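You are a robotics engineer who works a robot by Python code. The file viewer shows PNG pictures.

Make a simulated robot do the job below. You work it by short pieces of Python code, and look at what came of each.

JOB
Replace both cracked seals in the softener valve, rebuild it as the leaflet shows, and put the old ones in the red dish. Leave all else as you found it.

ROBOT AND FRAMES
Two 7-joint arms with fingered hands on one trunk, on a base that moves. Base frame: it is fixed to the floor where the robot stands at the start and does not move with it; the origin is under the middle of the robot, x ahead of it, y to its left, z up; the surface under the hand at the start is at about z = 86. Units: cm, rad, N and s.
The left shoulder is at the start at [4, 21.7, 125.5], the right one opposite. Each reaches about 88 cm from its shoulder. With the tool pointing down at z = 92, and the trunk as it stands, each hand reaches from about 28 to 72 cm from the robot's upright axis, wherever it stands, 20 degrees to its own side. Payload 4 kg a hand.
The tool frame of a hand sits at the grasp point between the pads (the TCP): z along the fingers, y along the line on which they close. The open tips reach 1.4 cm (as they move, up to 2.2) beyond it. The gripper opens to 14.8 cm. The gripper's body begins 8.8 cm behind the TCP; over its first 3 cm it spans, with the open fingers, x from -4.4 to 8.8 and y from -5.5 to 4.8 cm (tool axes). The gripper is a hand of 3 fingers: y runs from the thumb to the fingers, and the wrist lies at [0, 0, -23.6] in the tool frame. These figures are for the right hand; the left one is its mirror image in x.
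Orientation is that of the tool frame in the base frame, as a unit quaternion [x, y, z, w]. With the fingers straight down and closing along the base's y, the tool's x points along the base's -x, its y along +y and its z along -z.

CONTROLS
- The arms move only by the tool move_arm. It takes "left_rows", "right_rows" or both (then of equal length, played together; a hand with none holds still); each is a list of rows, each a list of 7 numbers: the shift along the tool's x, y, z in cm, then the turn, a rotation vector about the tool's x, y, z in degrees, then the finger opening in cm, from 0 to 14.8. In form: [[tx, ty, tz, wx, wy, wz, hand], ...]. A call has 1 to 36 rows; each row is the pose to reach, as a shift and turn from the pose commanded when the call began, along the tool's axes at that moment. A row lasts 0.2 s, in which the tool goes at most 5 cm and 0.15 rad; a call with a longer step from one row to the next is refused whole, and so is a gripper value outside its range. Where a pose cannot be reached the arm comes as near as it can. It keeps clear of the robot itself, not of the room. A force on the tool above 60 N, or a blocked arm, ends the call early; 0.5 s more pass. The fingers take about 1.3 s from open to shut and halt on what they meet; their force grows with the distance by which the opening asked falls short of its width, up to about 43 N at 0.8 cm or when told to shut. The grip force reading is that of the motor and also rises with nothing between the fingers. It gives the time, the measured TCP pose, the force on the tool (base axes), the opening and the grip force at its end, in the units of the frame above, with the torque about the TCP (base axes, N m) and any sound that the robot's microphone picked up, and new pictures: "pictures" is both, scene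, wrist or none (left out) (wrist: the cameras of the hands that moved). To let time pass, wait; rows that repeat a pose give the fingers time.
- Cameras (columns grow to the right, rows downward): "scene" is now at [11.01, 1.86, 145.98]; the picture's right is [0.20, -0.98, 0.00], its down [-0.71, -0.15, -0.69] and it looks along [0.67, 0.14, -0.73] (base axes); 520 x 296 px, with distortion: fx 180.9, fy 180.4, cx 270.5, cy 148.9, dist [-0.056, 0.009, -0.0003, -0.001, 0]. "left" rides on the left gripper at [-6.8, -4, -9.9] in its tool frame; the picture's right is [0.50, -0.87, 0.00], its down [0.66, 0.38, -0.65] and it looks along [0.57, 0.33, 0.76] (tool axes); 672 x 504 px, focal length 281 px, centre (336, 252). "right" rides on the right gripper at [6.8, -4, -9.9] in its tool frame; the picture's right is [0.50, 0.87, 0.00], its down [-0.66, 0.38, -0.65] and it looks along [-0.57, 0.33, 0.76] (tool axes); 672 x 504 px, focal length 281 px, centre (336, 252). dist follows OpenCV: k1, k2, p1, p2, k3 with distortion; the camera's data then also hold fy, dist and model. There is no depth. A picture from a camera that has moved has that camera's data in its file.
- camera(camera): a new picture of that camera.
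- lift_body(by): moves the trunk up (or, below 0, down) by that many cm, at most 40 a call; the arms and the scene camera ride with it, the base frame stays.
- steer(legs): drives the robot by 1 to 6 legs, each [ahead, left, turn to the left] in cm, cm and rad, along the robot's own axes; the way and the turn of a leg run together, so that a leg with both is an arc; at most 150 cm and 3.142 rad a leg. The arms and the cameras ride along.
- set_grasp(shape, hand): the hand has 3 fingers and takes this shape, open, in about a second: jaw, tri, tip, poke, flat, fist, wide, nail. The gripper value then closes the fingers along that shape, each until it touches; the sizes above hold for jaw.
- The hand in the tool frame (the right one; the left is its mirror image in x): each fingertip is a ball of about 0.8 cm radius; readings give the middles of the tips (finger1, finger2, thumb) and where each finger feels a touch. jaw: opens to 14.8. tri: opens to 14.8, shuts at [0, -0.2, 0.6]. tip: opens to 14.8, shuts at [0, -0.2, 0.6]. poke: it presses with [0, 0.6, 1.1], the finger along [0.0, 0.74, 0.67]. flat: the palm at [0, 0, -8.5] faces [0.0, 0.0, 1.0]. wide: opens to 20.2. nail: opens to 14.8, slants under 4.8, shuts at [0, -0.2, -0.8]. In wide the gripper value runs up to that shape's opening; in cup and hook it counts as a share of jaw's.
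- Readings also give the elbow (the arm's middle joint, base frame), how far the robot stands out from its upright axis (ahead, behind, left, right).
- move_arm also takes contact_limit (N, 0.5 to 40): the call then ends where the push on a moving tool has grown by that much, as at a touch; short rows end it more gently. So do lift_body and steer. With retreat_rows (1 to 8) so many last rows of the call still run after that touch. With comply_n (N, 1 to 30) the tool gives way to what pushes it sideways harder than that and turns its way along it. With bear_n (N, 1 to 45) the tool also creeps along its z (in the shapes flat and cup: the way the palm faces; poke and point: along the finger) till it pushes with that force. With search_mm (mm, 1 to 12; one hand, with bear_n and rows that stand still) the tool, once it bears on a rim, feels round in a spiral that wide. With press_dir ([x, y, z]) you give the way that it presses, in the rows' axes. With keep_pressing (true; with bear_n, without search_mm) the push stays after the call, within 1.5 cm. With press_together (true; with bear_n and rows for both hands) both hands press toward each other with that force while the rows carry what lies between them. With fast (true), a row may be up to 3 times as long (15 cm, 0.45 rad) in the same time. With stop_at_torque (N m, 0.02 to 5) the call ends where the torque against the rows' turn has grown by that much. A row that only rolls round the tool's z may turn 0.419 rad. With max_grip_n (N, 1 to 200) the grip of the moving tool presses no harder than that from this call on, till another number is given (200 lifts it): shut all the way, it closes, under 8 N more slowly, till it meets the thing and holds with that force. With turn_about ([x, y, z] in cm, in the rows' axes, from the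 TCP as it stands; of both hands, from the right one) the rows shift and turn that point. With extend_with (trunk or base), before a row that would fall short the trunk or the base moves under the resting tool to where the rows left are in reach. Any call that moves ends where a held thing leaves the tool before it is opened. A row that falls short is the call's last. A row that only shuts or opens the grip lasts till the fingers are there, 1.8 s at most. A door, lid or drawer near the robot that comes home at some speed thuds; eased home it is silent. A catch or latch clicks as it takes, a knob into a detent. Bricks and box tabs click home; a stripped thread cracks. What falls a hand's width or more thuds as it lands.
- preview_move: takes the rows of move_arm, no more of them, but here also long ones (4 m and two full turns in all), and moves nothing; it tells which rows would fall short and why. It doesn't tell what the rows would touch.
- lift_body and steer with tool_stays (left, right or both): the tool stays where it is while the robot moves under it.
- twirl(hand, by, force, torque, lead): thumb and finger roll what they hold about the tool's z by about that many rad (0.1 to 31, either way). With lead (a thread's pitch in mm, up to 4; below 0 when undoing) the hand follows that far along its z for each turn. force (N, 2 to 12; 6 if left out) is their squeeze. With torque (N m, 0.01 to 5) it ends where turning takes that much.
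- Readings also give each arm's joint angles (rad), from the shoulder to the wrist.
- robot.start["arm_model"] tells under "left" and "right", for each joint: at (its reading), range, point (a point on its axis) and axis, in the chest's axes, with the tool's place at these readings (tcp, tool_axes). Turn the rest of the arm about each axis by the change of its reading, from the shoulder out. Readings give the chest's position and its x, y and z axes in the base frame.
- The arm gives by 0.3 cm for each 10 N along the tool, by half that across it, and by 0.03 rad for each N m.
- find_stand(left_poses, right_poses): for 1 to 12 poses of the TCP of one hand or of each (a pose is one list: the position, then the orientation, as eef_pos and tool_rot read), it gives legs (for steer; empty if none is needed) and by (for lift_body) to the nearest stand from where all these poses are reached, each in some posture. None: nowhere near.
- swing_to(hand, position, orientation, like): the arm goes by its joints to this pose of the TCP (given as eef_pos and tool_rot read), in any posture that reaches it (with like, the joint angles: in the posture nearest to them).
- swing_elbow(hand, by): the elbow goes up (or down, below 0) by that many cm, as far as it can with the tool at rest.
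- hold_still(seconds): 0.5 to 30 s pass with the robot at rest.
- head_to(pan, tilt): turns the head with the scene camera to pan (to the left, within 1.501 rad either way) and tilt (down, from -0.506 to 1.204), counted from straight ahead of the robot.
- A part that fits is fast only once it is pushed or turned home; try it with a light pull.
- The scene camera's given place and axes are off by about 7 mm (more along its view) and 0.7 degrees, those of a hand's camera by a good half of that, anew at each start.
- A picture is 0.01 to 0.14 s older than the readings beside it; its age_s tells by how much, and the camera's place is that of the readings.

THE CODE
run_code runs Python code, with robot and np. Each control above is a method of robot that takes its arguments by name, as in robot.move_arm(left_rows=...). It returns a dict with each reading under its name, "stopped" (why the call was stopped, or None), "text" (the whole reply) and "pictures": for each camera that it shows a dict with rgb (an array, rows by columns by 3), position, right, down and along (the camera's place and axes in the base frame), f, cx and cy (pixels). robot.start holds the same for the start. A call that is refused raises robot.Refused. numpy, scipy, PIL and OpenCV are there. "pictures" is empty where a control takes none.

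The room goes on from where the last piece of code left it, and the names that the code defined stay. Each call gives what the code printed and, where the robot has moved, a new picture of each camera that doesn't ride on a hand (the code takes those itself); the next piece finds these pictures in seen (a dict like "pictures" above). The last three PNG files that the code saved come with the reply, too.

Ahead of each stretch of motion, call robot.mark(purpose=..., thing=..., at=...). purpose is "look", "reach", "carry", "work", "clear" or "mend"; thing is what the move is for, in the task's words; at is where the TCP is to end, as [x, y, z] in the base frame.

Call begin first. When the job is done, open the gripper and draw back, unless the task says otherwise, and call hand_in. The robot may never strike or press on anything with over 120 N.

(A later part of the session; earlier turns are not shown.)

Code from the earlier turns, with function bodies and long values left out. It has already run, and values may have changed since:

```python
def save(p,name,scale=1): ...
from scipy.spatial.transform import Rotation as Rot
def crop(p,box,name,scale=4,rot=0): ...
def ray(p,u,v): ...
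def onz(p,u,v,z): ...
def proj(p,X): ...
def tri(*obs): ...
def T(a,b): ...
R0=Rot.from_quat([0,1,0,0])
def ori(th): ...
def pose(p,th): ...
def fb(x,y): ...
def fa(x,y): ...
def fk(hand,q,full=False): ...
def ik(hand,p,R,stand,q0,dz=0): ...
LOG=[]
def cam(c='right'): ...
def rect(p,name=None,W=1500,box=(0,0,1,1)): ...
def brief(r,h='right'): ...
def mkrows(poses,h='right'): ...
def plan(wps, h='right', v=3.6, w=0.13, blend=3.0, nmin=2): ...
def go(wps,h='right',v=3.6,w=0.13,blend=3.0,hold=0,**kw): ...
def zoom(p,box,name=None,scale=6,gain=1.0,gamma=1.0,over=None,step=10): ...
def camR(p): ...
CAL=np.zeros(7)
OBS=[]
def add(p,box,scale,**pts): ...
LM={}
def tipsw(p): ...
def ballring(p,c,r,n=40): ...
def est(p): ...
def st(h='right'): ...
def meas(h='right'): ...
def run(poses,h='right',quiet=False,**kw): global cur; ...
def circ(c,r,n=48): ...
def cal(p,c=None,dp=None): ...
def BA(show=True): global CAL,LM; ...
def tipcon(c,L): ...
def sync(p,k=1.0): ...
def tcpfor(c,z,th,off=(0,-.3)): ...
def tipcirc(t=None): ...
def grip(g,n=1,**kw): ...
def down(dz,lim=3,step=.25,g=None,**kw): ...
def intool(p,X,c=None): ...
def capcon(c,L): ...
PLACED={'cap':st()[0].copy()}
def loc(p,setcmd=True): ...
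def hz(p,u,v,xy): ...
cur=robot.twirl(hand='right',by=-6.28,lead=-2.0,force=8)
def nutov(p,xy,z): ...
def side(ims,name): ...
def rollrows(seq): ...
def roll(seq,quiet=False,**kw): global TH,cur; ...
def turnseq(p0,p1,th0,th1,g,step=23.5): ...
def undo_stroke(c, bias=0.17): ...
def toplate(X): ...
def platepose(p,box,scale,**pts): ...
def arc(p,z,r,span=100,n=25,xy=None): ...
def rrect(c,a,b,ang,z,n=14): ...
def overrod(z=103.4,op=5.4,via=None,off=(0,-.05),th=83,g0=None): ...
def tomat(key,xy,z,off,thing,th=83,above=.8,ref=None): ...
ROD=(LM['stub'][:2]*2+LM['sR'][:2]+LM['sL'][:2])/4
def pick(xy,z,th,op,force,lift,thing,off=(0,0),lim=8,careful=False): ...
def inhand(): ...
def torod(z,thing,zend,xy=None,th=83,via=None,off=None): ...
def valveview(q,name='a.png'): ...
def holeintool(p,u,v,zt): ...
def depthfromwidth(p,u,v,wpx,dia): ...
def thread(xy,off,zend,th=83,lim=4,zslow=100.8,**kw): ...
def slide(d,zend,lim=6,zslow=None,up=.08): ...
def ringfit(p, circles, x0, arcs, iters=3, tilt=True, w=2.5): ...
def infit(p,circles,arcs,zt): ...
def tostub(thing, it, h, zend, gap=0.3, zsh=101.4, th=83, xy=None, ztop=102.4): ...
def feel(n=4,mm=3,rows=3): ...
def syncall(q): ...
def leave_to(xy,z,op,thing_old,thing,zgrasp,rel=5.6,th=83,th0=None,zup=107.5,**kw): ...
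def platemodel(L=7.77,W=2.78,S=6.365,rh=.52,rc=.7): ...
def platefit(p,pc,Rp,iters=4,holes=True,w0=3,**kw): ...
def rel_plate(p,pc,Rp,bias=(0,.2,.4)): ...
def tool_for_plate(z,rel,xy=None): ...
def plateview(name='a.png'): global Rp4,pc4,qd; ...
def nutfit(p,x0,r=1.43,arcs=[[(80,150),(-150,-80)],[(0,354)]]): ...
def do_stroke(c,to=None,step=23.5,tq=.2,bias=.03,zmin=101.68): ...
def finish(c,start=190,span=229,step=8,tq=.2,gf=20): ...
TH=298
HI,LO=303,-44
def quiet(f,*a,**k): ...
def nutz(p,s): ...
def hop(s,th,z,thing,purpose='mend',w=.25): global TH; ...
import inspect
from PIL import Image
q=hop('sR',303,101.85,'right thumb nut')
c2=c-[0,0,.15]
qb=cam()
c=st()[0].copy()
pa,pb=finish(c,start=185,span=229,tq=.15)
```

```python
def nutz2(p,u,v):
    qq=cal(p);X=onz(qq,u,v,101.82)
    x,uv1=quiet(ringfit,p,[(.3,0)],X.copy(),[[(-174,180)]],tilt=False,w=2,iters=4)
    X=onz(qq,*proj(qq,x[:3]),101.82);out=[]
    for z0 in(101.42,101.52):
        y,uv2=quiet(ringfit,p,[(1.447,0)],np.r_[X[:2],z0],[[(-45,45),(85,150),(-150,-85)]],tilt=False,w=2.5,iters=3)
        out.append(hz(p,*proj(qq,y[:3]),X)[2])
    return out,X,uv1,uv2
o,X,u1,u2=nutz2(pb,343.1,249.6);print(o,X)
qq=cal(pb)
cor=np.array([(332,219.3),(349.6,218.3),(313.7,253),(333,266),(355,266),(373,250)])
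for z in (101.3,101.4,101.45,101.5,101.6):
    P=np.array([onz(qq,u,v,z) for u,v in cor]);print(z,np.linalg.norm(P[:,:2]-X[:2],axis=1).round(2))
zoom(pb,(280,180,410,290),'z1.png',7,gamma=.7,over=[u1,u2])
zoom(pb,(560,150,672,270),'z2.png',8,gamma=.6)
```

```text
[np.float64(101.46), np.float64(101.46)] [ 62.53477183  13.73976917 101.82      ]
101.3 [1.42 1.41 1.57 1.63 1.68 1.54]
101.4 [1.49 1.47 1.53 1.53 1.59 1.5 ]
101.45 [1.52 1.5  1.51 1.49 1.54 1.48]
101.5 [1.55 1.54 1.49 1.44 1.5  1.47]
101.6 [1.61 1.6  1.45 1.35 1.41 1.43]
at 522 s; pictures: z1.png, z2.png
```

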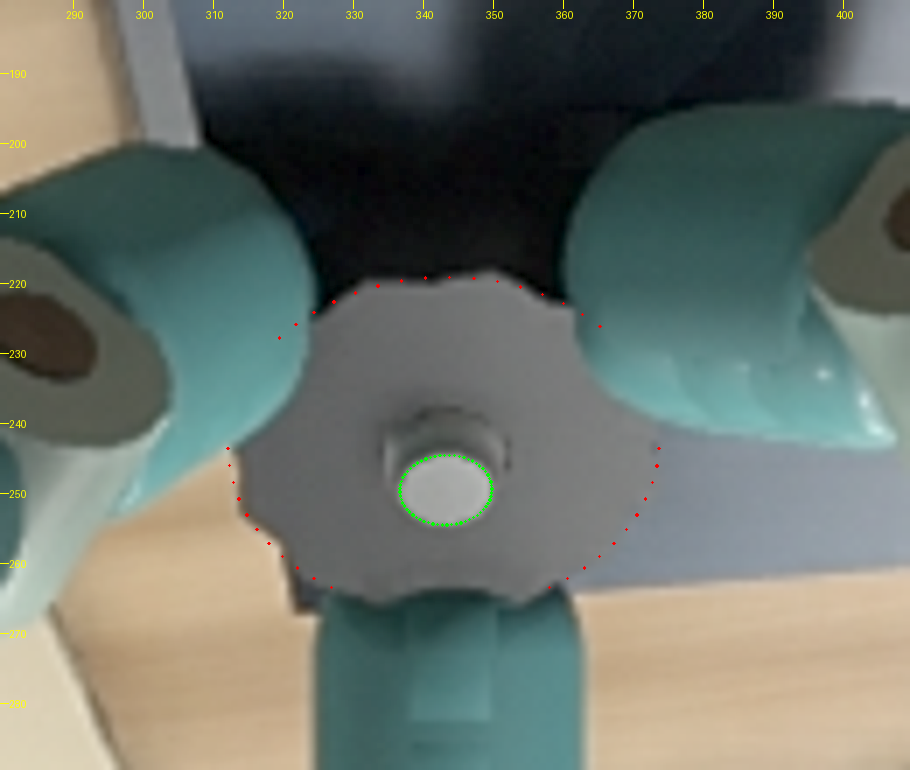

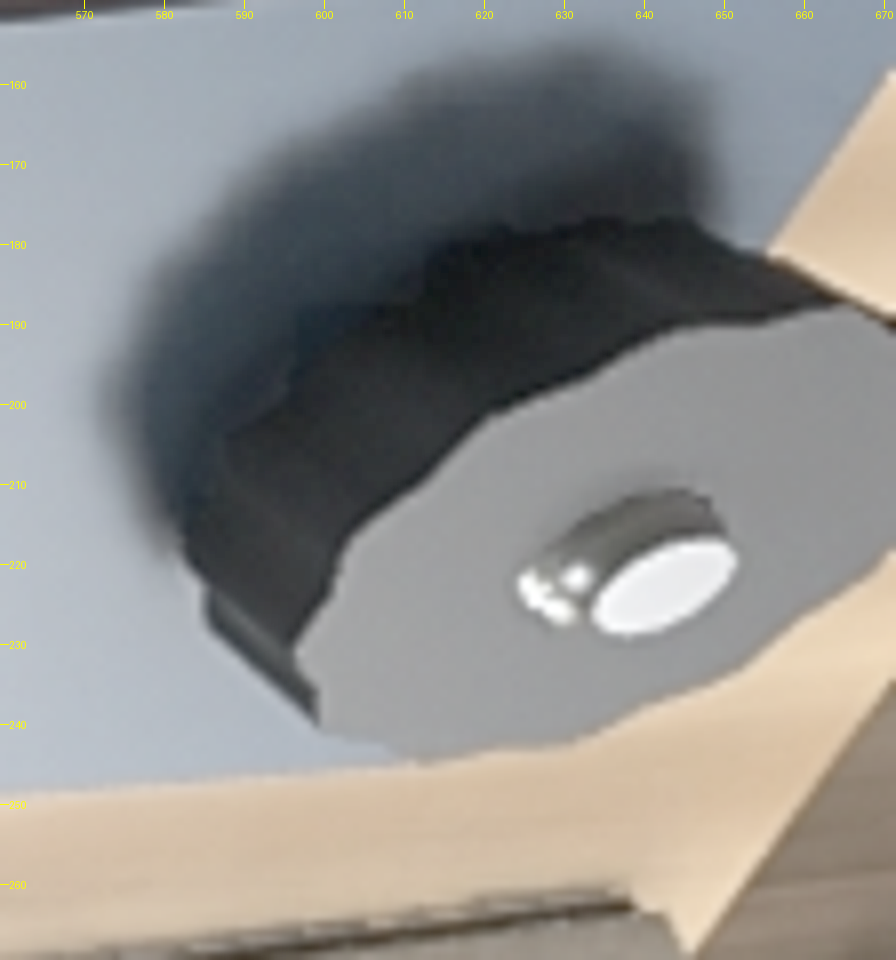

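```python
q=hop('sL',125,101.75,'left thumb nut',purpose='reach')
zoom(q,(280,180,410,290),'z1.png',7,gamma=.7)
Image.fromarray(q['rgb']).save('now.png')
```

```text
at [64.16, 26.5, 101.77] stud in tool [ 0.04  0.07 -0.01] [1.4, 0.0, -0.2] None
at 527 s; pictures: scene, z1.png, now.png
```

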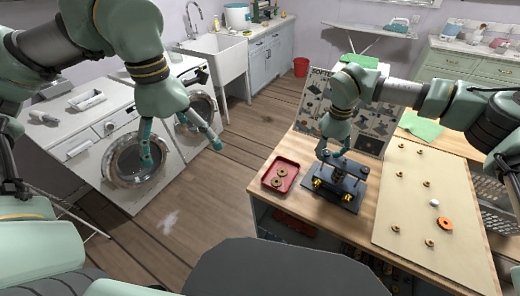

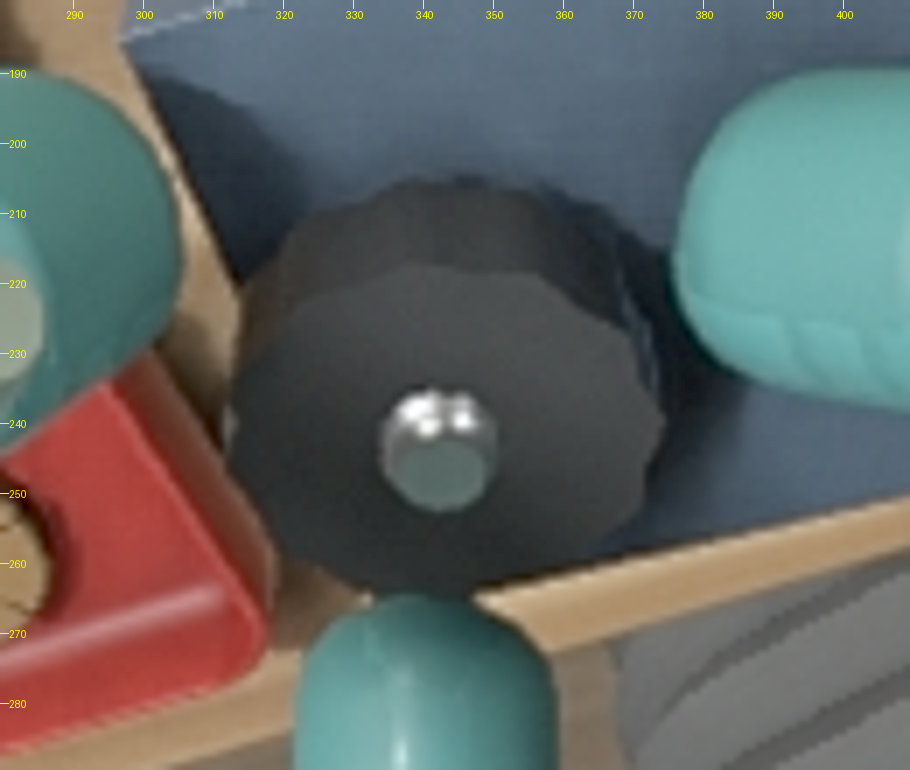

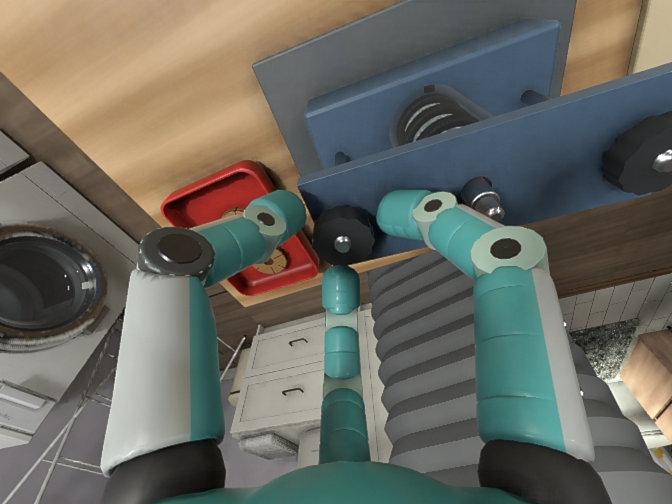

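```python
c=st()[0].copy();c1=c+ori(TH).apply([.0,.1,0])*[1,1,0]
robot.mark(purpose='work',thing='left thumb nut',at=list(c1-[0,0,.04]))
th0=TH
roll([(c1,TH,0)],max_grip_n=20)
pa=cam()
roll(turnseq(c1,c1-[0,0,.04],TH,-30,0,7),stop_at_torque=.17)
pb=cam();print('turned',th0-TH,cur['right_moment'],cur.get('heard'))
side([zoom(pa,(290,190,400,290),None,5,gamma=.7),zoom(pb,(290,190,400,290),None,5,gamma=.7)],'z1.png')
Image.fromarray(pb['rgb']).save('now.png')
```

```text
t 528.2 pos [ 64.02  26.42 101.85] ang [124.7   0.    0.2] F [1.1, -0.1, 0.1] M [-0.02, -0.02, 0.01] w 2.59 gf 6.4 stop None
   tips [[1.78, 0.96, 0.54], [-1.82, 1.03, 0.57], [-0.02, -2.22, 0.64]] j [1.709, 0.363, -1.763, 1.513, -1.962, 1.721, 0.264]
    right_touch : [[1.27, 0.56, 0.55], [-1.21, 0.74, 0.59], [0.0, -1.52, 0.61]]
    right joints allow a turn about the tool's z of : [3.142, -3.316]
t 532.1 pos [ 63.92  26.45 101.66] ang [61.8  0.1  0.4] F [-1.4, -1.0, -0.2] M [0.03, -0.04, 0.13] w 2.41 gf 20.1 stop stopped in row 11 (right hand): the torque grew by the amount asked; the commanded pose is now the measured one
   tips [[1.55, 0.92, 0.47], [-1.64, 1.0, 0.5], [0.01, -2.03, 0.65]] j [1.641, 0.374, -1.656, 1.515, -2.075, 1.822, 1.323]
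    right_touch : [[1.11, 0.67, 0.5], [-1.38, 0.67, 0.5], [0.0, -1.56, 0.61]]
    right joints allow a turn about the tool's z of : [2.094, -4.363]
    stopped in row 11 (right hand) : the torque grew by the amount asked; the commanded pose is now the measured one
turned 62.94965785345875 [0.03, -0.04, 0.13] None
at 532 s; pictures: scene, z1.png, now.png
```

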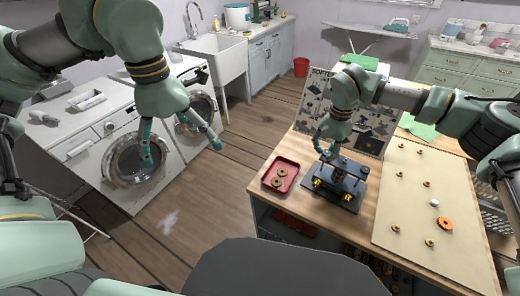

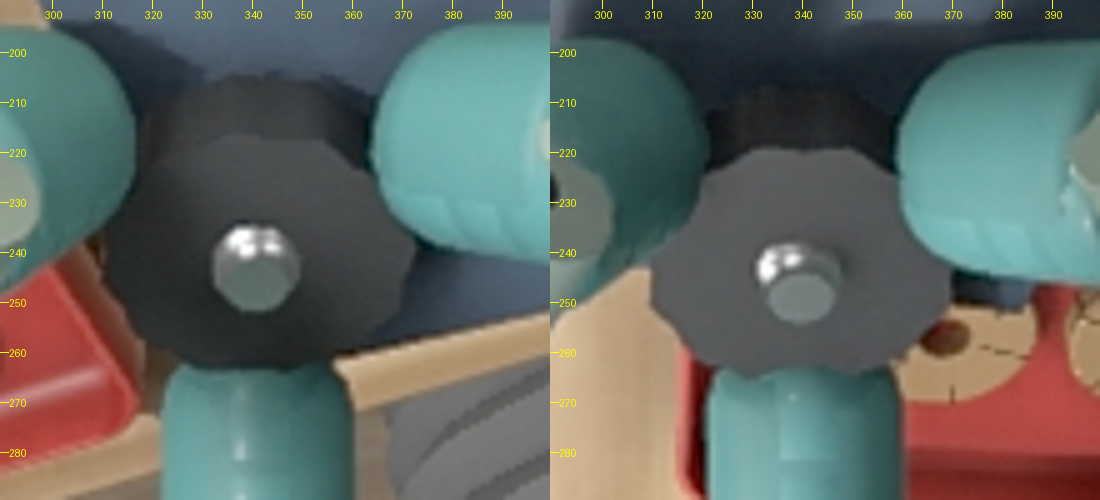

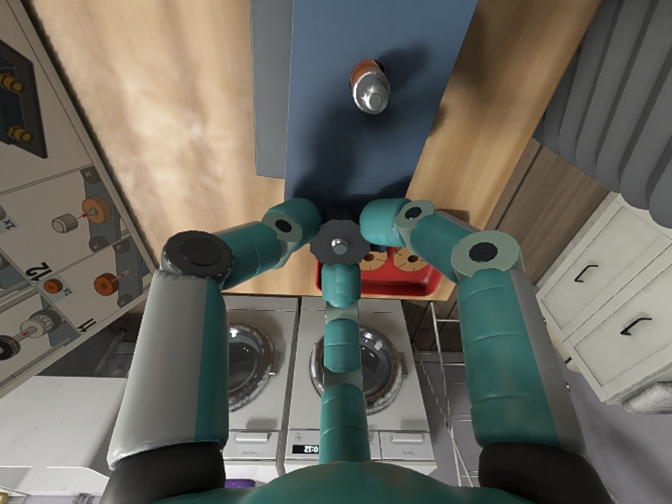

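```python
o,X,u1,u2=nutz2(pb,340,249);print(o,X)
zoom(pb,(280,180,410,290),'z1.png',7,gamma=.7,over=[u1,u2])
print(PLACED)
```

```text
[np.float64(101.51), np.float64(101.51)] [ 64.00664792  26.59403083 101.82      ]
{'cap': array([ 70.85672641, -14.20724115,  88.22549062]), 'gear': array([ 64.14519448, -16.851895  ,  88.34093172]), 'nutR': array([70.92315296, -6.53758773, 88.36651955]), 'nutL': array([70.99326625,  0.77204307, 88.36172402]), 'cover': array([75.58525014, 16.6840955 , 95.19816762]), 'sp1': array([63.23033496, -7.56920273, 88.55871846]), 's3': array([63.07317994, -7.4259757 , 89.47838175]), 'sp2': array([62.914092  ,  1.01524804, 88.65788611])}
at 532 s; pictures: z1.png
```

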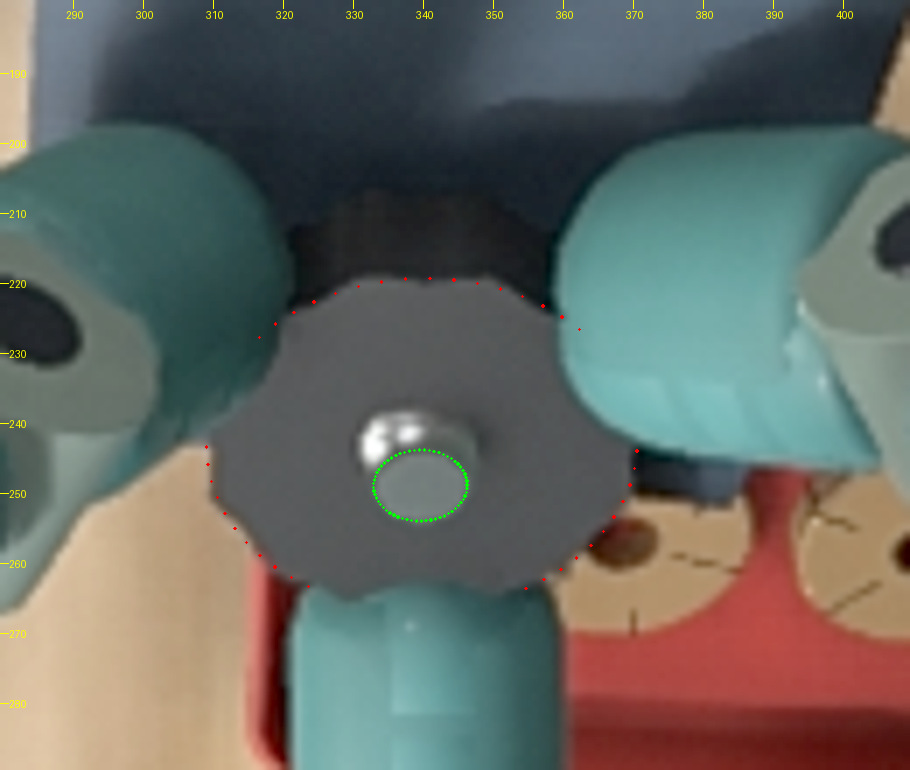

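```python
syncall(pb)
p,R=st()
robot.mark(purpose='clear',thing='left thumb nut',at=list(np.r_[p[:2],106]))
grip(4.1,quiet=True)
t=tcpfor((64.0,-17.0),91.0,24,(0.05,-.1))
robot.mark(purpose='reach',thing='orange wheel',at=list(np.r_[t[:2],88.3]))
go([(np.r_[p[:2],106.8],TH-3,4.1),((63.8,5,106.0),36,5.0),(t+[0,0,5.5],24,5.6),(t,24,5.6)],blend=3.2,v=3.8,hold=1);TH=24
q=cam();syncall(q)
Image.fromarray(q['rgb']).save('now.png')
x,uv=ringfit(q,[(.635,0)],np.array([64.0,-17.0,88.0]),[[(-174,180)]],tilt=False,w=5,iters=4)
qq=cal(q);c=proj(qq,[64.0,-17,88.0]);print(c)
zoom(q,(c[0]-55,c[1]-50,c[0]+55,c[1]+50),'z1.png',8,over=[uv])
```

```text
t 537.7 pos [ 63.94 -16.97  90.94] ang [23.7  0.   0.1] F [0.3, 0.1, -0.9] M [0.01, -0.02, -0.01] w 5.46 gf 0.0 stop None
   tips [[3.1, 1.83, 0.59], [-3.06, 1.77, 0.59], [0.02, -3.68, 0.63]] j [1.421, 1.312, -1.705, 1.649, -2.082, 1.536, 1.323]
    right joints allow a turn about the tool's z of : [1.745, -4.363]
   meas-target [-0.07 -0.08 -0.06]
ring [ 63.85 -17.26  88.54] tilt deg [-0.  0.] in tool [ 0.2  -0.21  2.23] rms 0.2 60 60
[339.23942484 210.99693427]
at 538 s; pictures: scene, now.png, z1.png
```

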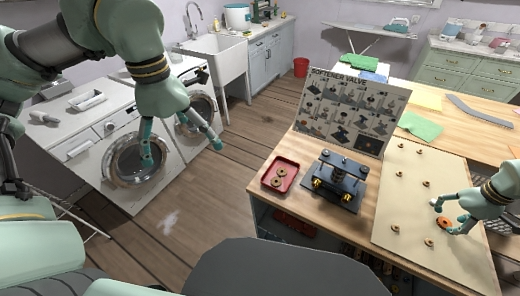

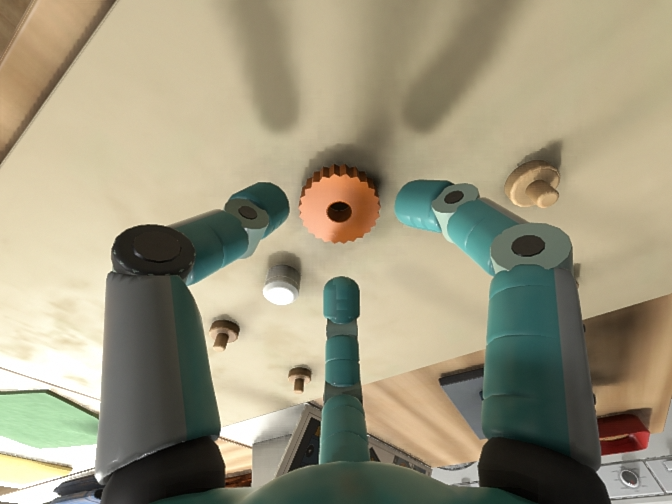

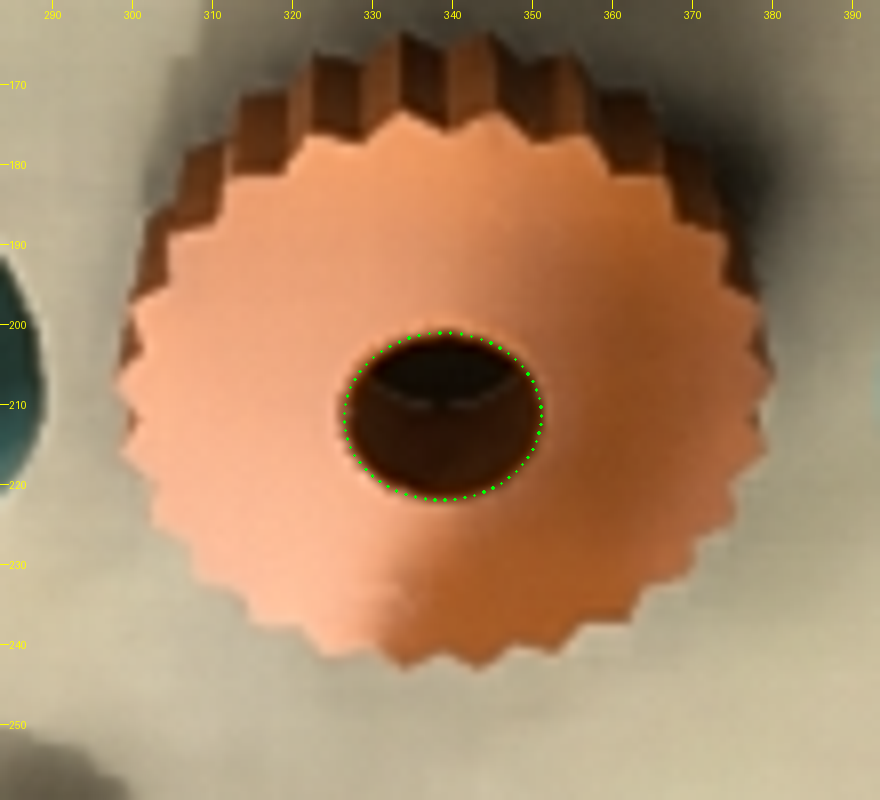

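```python
W=onz(qq,*proj(qq,x[:3]),88.0);print(W, qq['T'][0], st()[0])
d=st()[0]-qq['T'][0]
pa,_=pick(W[:2]+d[:2]*.5,88.36,24,5.5,12,0,'orange wheel',off=(0.05,-.08))
qa=cal(pa)
x,uv=ringfit(pa,[(.66,0)],np.r_[W[:2],88.0],[[(-174,180)]],tilt=False,w=5,iters=4)
c=proj(qa,x[:3]);print(c,onz(qa,*c,88.0),intool(pa,onz(qa,*c,88.0)))
zoom(pa,(c[0]-65,c[1]-60,c[0]+65,c[1]+55),'z1.png',7,over=[uv])
```

```text
[ 64.04936932 -16.96844084  88.        ] [ 63.94712471 -16.99397608  90.77342594] [ 63.94356236 -16.98198804  90.85671297]
t 539.9 pos [ 64.   -16.66  88.28] ang [24.1  0.2 -0.3] F [0.2, -0.3, -0.9] M [0.04, 0.01, -0.02] w 4.1 gf 12.2 stop None
   tips [[2.52, 1.47, 0.62], [-2.17, 1.31, 0.61], [-0.04, -2.88, 0.61]] j [1.436, 1.285, -1.798, 1.628, -2.053, 1.445, 1.363]
    left_mean force : [-0.22, 0.21, 0.21]
    right_mean force : [0.14, 0.03, 0.27]
    right_touch : [[2.02, 0.98, 0.58], [-1.62, 0.88, 0.65], [0.2, -2.27, 0.61]]
    right joints allow a turn about the tool's z of : [1.745, -4.363]
   meas-target [-0.06  0.21 -0.08]
circ (array([ 0.226, -0.108,  0.613]), 2.784)
ring [ 63.94 -16.9   88.17] tilt deg [-0.  0.] in tool [ 0.13 -0.07  0.26] rms 0.23 60 60
[341.27507575 237.50227497] [ 64.01248375 -16.79232192  88.        ] [0.01772815 0.0031225  0.42439572]
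at 540 s; pictures: scene, z1.png
```

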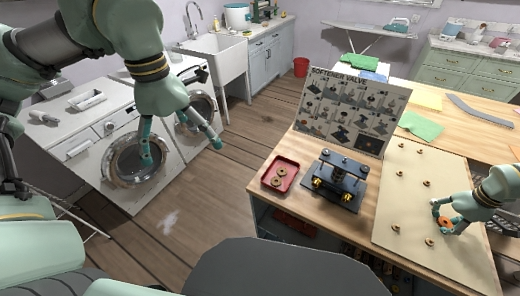

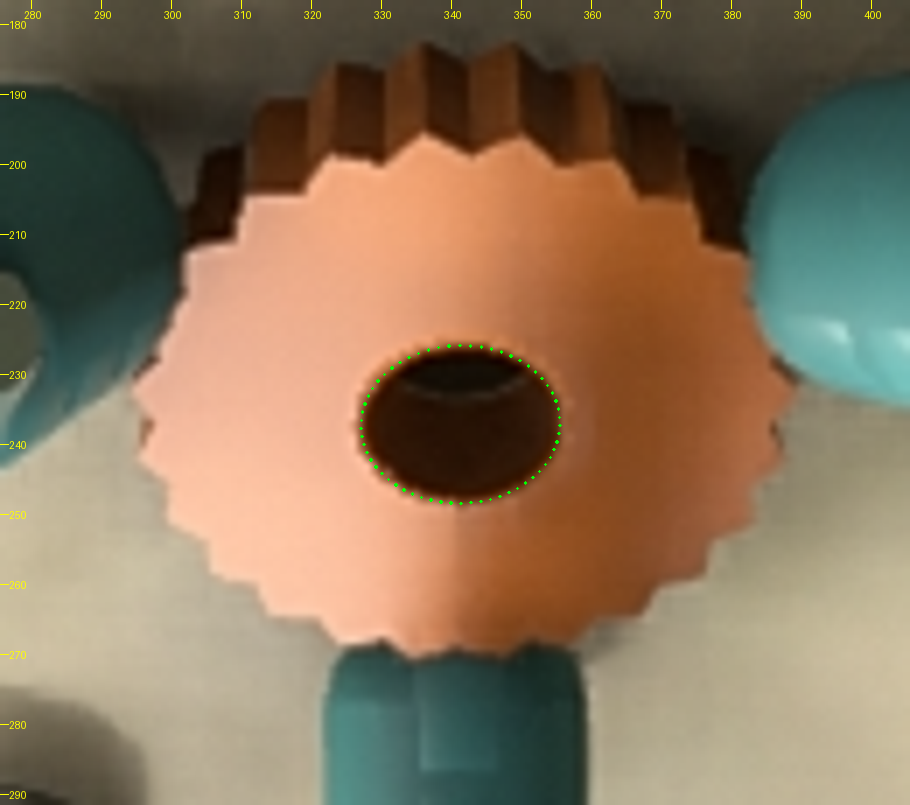

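```python
sync(pa,.7)
it=np.array([.06,-.03,.35])
q=tostub('orange wheel',it,1.22,101.62,th=24)
qq=cal(q);print(qq['T'][0])
c=proj(qq,qq['T'][0]+qq['T'][1].apply(it))
zoom(q,(c[0]-65,c[1]-60,c[0]+65,c[1]+55),'z1.png',7,gamma=.7,over=[proj(qq,np.r_[ROD,102.38])])
Image.fromarray(q['rgb']).save('now.png')
```

```text
t 545.7 pos [ 63.21  20.19 103.4 ] ang [24.1  0.1 -0.1] F [2.0, 0.8, 0.5] M [0.03, -0.03, 0.0] w 3.75 gf 11.5 stop None
   tips [[2.3, 1.45, 0.66], [-2.01, 1.23, 0.48], [0.06, -2.69, 0.61]] j [1.648, 0.543, -1.599, 1.686, -2.124, 1.915, 1.941]
    right_touch : [[1.97, 1.13, 0.67], [-1.55, 1.05, 0.64], [0.09, -2.18, 0.62]]
    right joints allow a turn about the tool's z of : [1.571, -5.061]
   meas-target [-0.1  -0.04  0.13]
[ 63.15233787  20.15532126 103.34683797]
at 546 s; pictures: scene, z1.png, now.png
```

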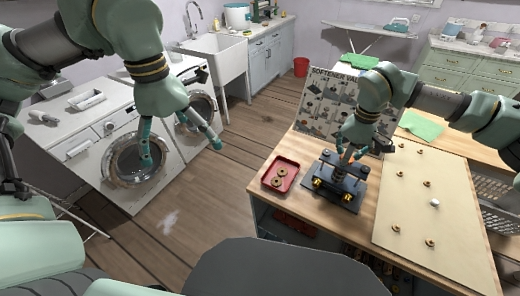

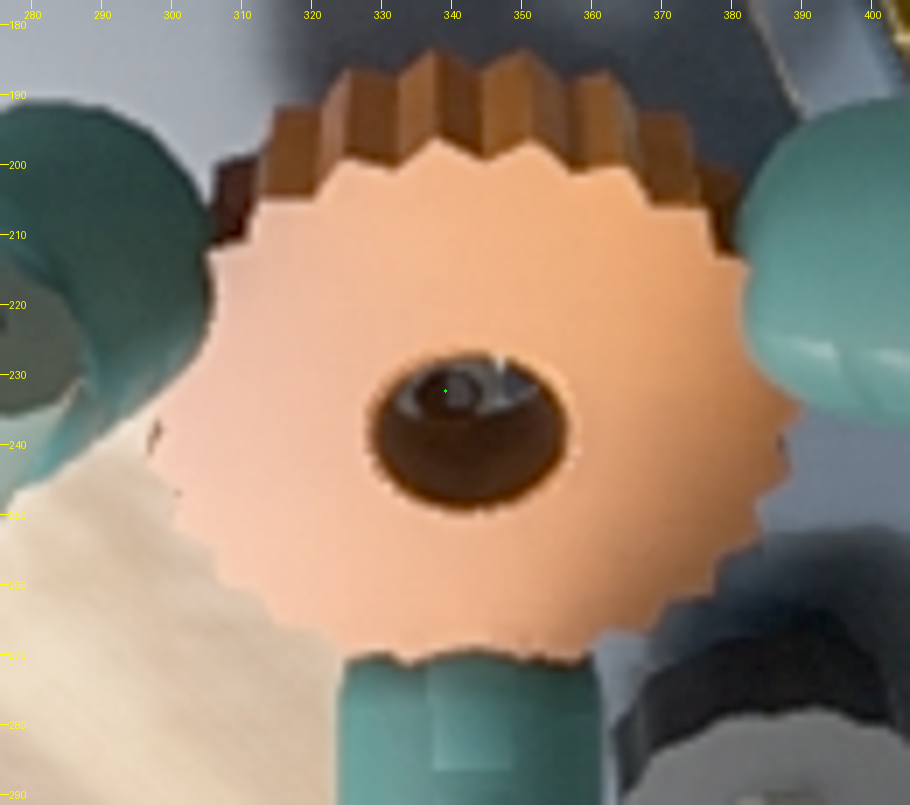

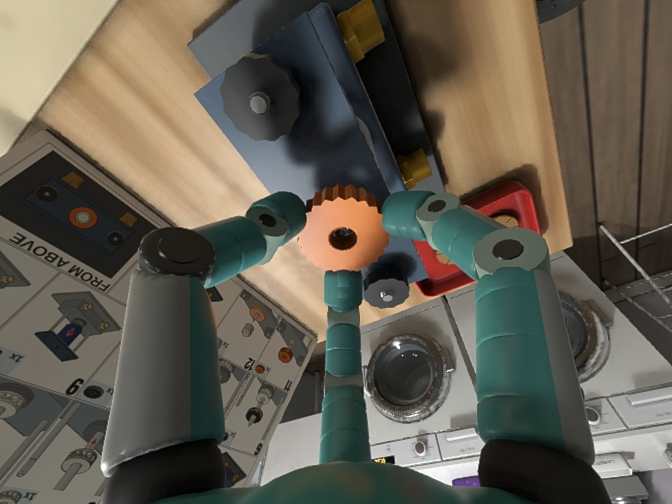

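```python
zoom(q,(322,220,362,256),'z1.png',22,gamma=.7,step=5)
x,uv=ringfit(q,[(.66,0)],qq['T'][0]+qq['T'][1].apply(it),[[(-174,180)]],tilt=False,w=4,iters=4)
c=proj(qq,x[:3]);print(c)
for zt in (.3,.38,.46): print(zt,onz(qq,*c,qq['T'][0][2]-zt))
print(onz(qq,339.5,232.6,102.38))
for s_,(u,v) in (('sR',(258.5,103)),('sL',(386,297))):
    print(s_,proj(qq,LM[s_]))
side([zoom(q,(235,80,285,125),None,10,gamma=.7),zoom(q,(362,272,412,317),None,10,gamma=.7)],'z2.png')
```

```text
ring [ 63.02  20.07 103.19] tilt deg [-0. -0.] in tool [ 0.16 -0.02  0.16] rms 0.22 60 60
[342.46829287 238.73783176]
0.3 [ 63.07716371  20.16323294 103.04683797]
0.38 [ 63.11194375  20.21567614 102.96683797]
0.46 [ 63.14672379  20.26811934 102.88683797]
[ 63.26360845  20.20211171 102.38      ]
sR [257.49616954 104.23119572]
sL [387.08217546 297.09658467]
at 546 s; pictures: z1.png, z2.png
```

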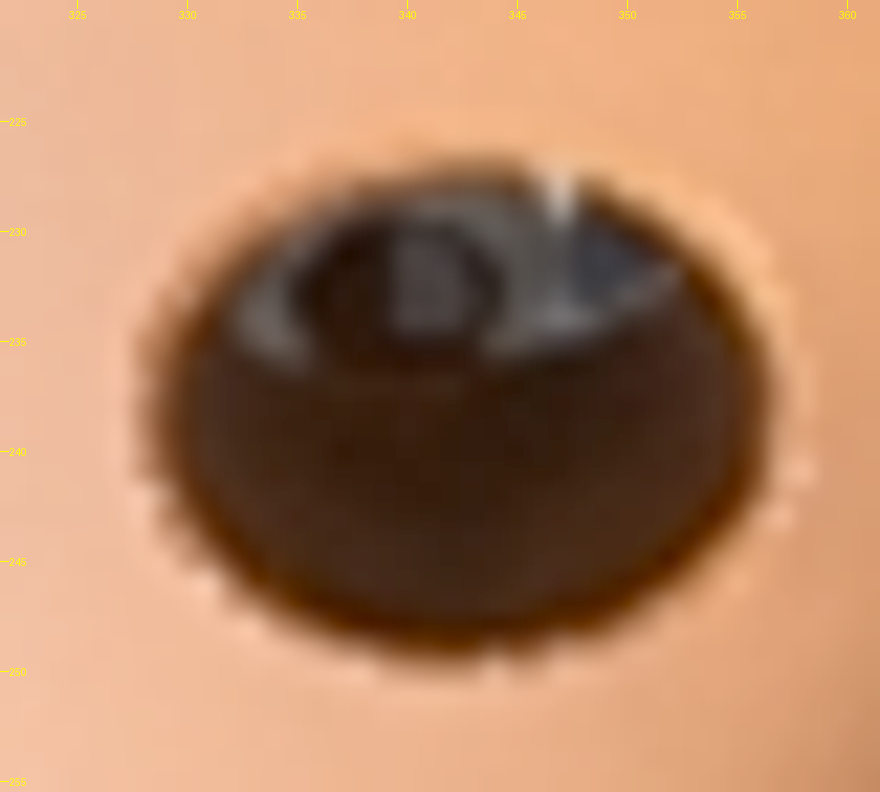

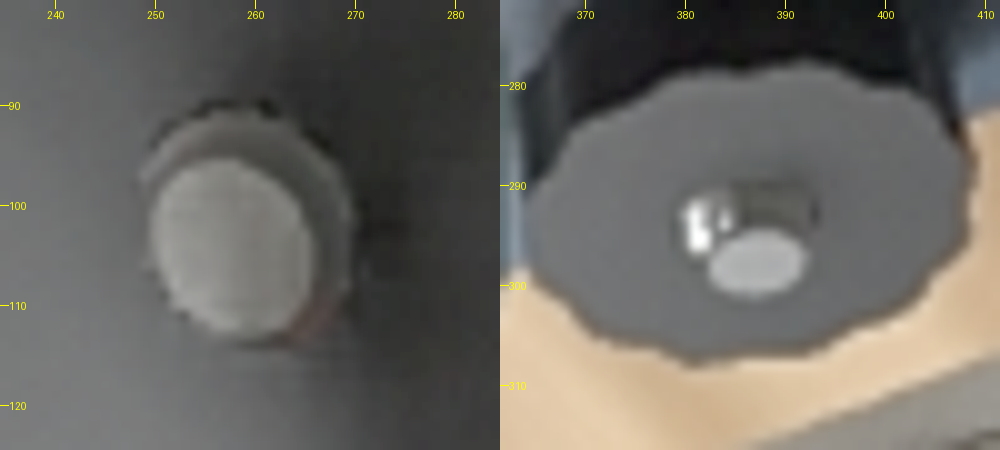

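```python
robot.mark(purpose='carry',thing='orange wheel',at=list(np.r_[st()[0][:2]+[.14,-.01],101.65]))
slide((.14,-.01),101.58,lim=5,up=.0)
q=cam();qq=cal(q);print(qq['T'][0])
c=proj(qq,qq['T'][0]+qq['T'][1].apply(it))
zoom(q,(c[0]-65,c[1]-60,c[0]+65,c[1]+55),'z1.png',7,gamma=.7,over=[proj(qq,np.r_[ROD,102.38])])
```

```text
t 547.6 pos [ 63.33  20.15 102.74] ang [24.2  0.2 -0.2] F [-0.6, 0.2, 2.0] M [-0.03, 0.0, 0.02] w 3.82 gf 12.0 stop stopped in row 7 (right hand): the force on the tool changed by as much as was asked; the commanded pose now lies on the row's line, as far along as the tool got
   tips [[2.37, 1.57, 0.58], [-1.98, 1.21, 0.47], [0.0, -2.68, 0.46]] j [1.635, 0.541, -1.602, 1.674, -2.128, 1.904, 1.936]
    right_touch : [[1.95, 1.19, 0.61], [-1.6, 0.91, 0.55], [0.11, -2.21, 0.54]]
    right joints allow a turn about the tool's z of : [1.396, -5.061]
    stopped in row 7 (right hand) : the force on the tool changed by as much as was asked; the commanded pose now lies on the row's line, as far along as the tool got
   meas-target [-0.12 -0.07  1.16]
[ 63.31046586  20.12687971 102.66787431]
at 548 s; pictures: scene, z1.png
```

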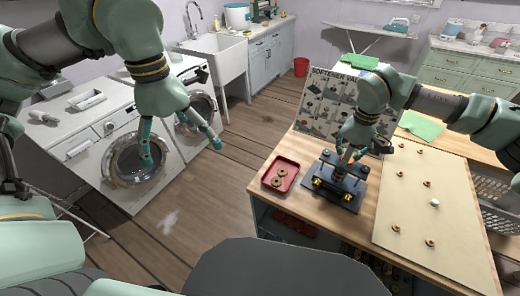

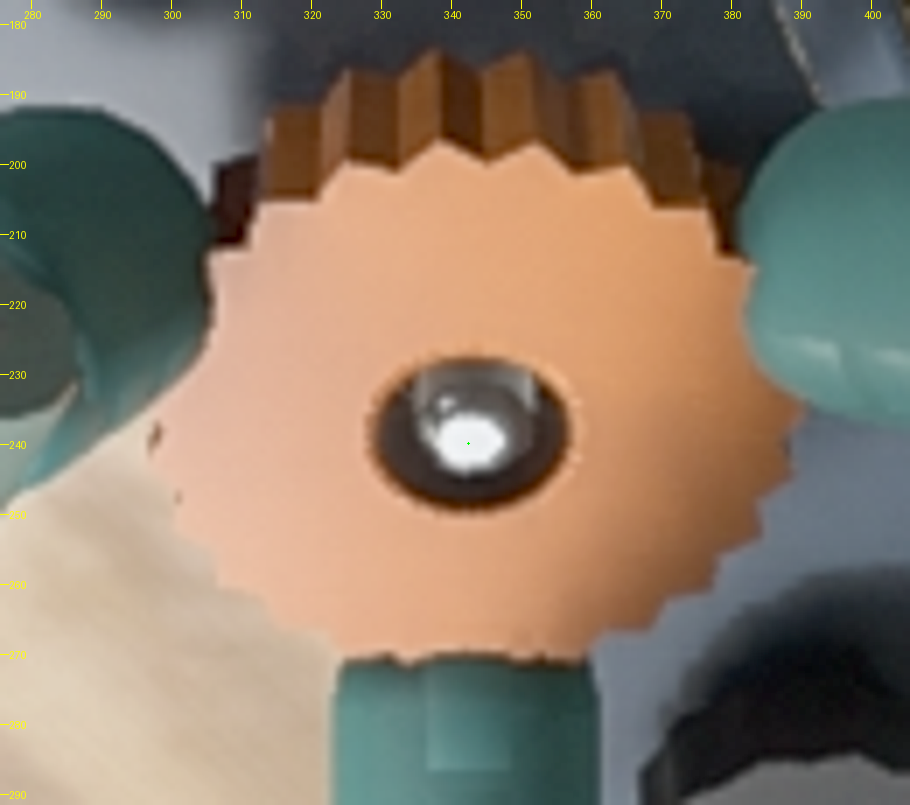

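```python
robot.mark(purpose='work',thing='orange wheel',at=list(np.r_[st()[0][:2],101.65]))
r=feel(3,3)
q=cam();qq=cal(q);print(qq['T'][0]);print(r['text'][-400:])
c=proj(qq,qq['T'][0]+qq['T'][1].apply(it))
zoom(q,(c[0]-65,c[1]-60,c[0]+65,c[1]+55),'z1.png',7,gamma=.7,over=[proj(qq,np.r_[ROD,102.38])])
Image.fromarray(q['rgb']).save('now.png')
```

```text
t 564.2 pos [ 63.54  20.39 102.76] ang [24.2  0.2 -0.2] F [-0.3, 0.3, -0.1] M [-0.02, 0.0, 0.02] w 3.92 gf 12.3 stop None
   tips [[2.37, 1.57, 0.58], [-1.98, 1.21, 0.47], [0.0, -2.68, 0.46]] j [1.635, 0.532, -1.602, 1.667, -2.129, 1.904, 1.937]
    left_mean force : [0.04, 0.06, 0.05]
    right_mean force : [0.73, 0.42, 1.54]
    right_touch : [[2.01, 1.06, 0.63], [-1.64, 0.89, 0.59], [0.12, -2.16, 0.48]]
    right joints allow a turn about the tool's z of : [1.396, -5.061]
    the right tool went since the first touch : [0.11, 0.32, 0.0]
   meas-target [0.21 0.24 0.02]
[ 63.39894968  20.42724506 102.70373367]
joints allow a turn about the tool's z of: [1.396, -5.061]
the right tool went since the first touch: [0.11, 0.32, 0.0]
trunk travel left (down, up): [-41.5, 9.0]
robot x, y, heading: [9.72, 20.07, 0.266]
stands out: [57.7, 27.6, 58.2, 44.0]
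chest position: [10.16, 20.12, 124.5]
chest axes: [[0.9643, 0.2646, -0.0043], [-0.2646, 0.9644, -0.0007], [0.0039, 0.0018, 1.0]]
head pan, tilt: [0.204, 0.81]
at 564 s; pictures: scene, z1.png, now.png
```

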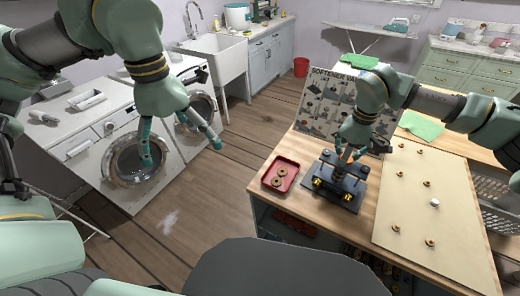

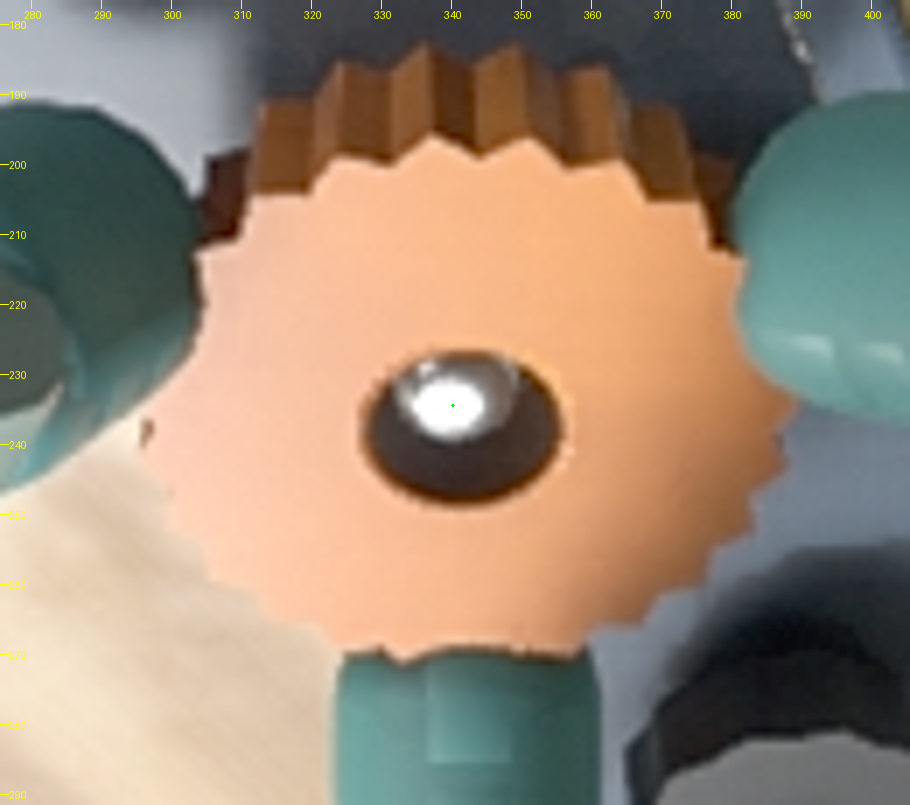

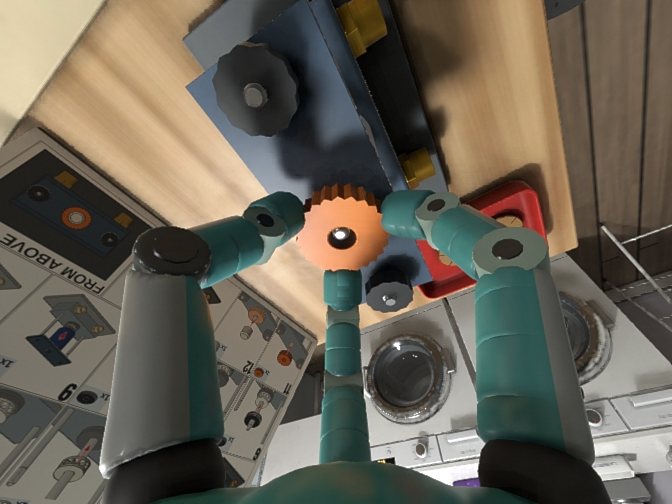

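```python
qs=q
seenp=[]
for k,p_,u,v in OBS:
    if not any(p_ is s for s in seenp): seenp.append(p_)
for i,p_ in enumerate(seenp): print(i,np.round(p_['tcp'],1),round((Rot.from_quat(p_['rot'])*R0.inv()).as_euler('zyx',degrees=True)[0]),[k for k,q_,u,v in OBS if q_ is p_],'dp' in p_)
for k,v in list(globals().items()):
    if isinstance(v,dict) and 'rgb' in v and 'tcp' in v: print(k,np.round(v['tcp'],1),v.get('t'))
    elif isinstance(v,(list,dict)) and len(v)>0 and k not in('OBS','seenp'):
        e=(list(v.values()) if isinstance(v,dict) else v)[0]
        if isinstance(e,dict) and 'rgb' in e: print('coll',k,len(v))
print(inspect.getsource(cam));print(CAL)
```

```text
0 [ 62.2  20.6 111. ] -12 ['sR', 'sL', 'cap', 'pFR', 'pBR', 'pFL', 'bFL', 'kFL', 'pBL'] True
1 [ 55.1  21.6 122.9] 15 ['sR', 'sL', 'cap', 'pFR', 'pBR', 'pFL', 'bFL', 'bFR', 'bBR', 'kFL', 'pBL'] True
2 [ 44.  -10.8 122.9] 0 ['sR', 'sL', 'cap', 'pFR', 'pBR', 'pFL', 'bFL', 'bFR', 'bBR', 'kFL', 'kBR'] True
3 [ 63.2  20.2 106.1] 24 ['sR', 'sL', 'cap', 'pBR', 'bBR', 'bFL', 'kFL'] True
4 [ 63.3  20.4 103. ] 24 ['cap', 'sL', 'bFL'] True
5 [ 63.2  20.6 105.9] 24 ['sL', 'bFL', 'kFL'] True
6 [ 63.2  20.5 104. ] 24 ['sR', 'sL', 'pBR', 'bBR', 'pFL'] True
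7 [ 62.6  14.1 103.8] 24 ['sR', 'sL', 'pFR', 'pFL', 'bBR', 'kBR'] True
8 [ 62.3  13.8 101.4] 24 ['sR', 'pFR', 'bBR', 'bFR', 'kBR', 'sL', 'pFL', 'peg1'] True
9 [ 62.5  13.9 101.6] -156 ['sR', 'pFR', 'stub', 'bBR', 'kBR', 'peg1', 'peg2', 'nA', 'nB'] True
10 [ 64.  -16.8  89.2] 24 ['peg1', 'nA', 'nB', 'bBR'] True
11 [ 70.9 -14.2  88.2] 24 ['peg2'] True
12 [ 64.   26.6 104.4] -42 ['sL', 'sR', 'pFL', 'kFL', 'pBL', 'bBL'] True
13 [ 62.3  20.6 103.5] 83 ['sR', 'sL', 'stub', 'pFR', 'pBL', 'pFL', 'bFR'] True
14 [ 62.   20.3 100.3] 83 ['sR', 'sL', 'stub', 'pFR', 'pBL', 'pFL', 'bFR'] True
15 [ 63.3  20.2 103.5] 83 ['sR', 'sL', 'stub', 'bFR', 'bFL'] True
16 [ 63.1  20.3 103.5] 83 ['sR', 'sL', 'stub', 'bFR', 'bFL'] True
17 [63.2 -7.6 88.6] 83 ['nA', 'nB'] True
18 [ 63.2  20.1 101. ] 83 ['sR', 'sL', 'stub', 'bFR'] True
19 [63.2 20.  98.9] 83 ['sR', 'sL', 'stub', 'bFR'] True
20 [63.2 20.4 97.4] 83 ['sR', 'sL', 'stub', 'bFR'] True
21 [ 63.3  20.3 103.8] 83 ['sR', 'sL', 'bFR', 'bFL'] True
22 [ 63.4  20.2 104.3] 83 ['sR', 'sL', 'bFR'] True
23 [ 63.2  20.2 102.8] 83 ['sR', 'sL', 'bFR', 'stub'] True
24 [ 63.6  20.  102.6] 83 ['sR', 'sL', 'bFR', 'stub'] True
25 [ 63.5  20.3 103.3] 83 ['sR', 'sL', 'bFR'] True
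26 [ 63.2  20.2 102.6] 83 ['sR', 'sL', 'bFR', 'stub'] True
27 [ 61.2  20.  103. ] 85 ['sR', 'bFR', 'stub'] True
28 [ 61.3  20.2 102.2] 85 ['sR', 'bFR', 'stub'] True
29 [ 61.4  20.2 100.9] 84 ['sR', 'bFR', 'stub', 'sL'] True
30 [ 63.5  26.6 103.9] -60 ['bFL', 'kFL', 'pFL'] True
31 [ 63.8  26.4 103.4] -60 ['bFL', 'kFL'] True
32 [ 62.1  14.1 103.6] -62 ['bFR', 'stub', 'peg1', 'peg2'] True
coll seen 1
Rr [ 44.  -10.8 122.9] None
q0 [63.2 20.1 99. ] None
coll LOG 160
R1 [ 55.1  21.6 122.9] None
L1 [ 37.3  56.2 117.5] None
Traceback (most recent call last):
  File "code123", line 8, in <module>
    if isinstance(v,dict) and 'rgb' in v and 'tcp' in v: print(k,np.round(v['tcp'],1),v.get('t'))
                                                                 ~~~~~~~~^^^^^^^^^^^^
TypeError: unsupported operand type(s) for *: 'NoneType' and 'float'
at 564 s; pictures: none, as the robot has not moved
```

```python
for i,p_ in enumerate(LOG):
    if p_.get('tcp') is not None and (i<22 or i>150): print(i,np.round(p_['tcp'],2),round((Rot.from_quat(p_['rot'])*R0.inv()).as_euler('zyx',degrees=True)[0]),'dp' in p_)
print(CAL)
```

```text
0 [ 55.1   21.62 122.92] 15 True
1 [ 37.3   56.2  117.52] 15 False
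3 [ 62.15  20.58 110.98] -12 True
4 [ 63.24  20.22 106.06] 24 True
5 [ 63.28  20.45 102.96] 24 True
6 [ 63.21  20.55 105.93] 24 True
7 [ 70.71 -14.1   89.57] 24 False
8 [ 70.91 -14.19  88.24] 24 True
9 [ 63.19  20.51 103.99] 24 True
10 [ 63.32  20.32 101.58] 24 False
11 [ 63.36  20.25 105.38] 24 False
12 [ 64.04 -16.8   89.2 ] 24 True
13 [ 64.17 -16.86  88.37] 24 False
14 [ 62.59  14.06 103.83] 24 True
15 [ 62.28  13.81 101.42] 24 True
16 [ 62.53  13.86 101.55] -156 True
17 [ 62.4   13.63 101.77] -70 False
18 [ 62.27  13.6  101.85] -34 False
19 [ 62.42  13.72 102.02] -70 False
20 [ 62.46  13.83 102.01] -42 False
21 [ 62.34  13.77 102.03] -57 False
151 [ 63.96  26.51 103.2 ] 125 False
152 [ 64.16  26.5  101.77] 125 False
153 [ 64.02  26.42 101.85] 125 False
154 [ 63.92  26.45 101.66] 62 False
155 [ 63.94 -16.97  90.94] 24 False
156 [ 64.   -16.66  88.28] 24 False
157 [ 63.21  20.19 103.4 ] 24 False
158 [ 63.33  20.15 102.74] 24 False
159 [ 63.54  20.39 102.76] 24 False
[ 0.17791017 -0.40212547 -0.01323643 -0.00206978  0.00125267  0.00564474
 -0.0035014 ]
at 564 s; pictures: none, as the robot has not moved
```

```python
b=(280,175,410,285)
from PIL import Image
ims=[zoom(LOG[i],b,None,4.5,gamma=.8) for i in (9,10,11)]
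ims2=[zoom(LOG[i],b,None,4.5,gamma=.8) for i in (156,158,159)]
Wd,Hd=ims[0].size
M_=Image.new('RGB',(Wd*3,Hd*2))
for i,im in enumerate(ims+ims2): M_.paste(im,((i%3)*Wd,(i//3)*Hd))
M_.save('z1.png')
```

```text
at 564 s; pictures: z1.png
```

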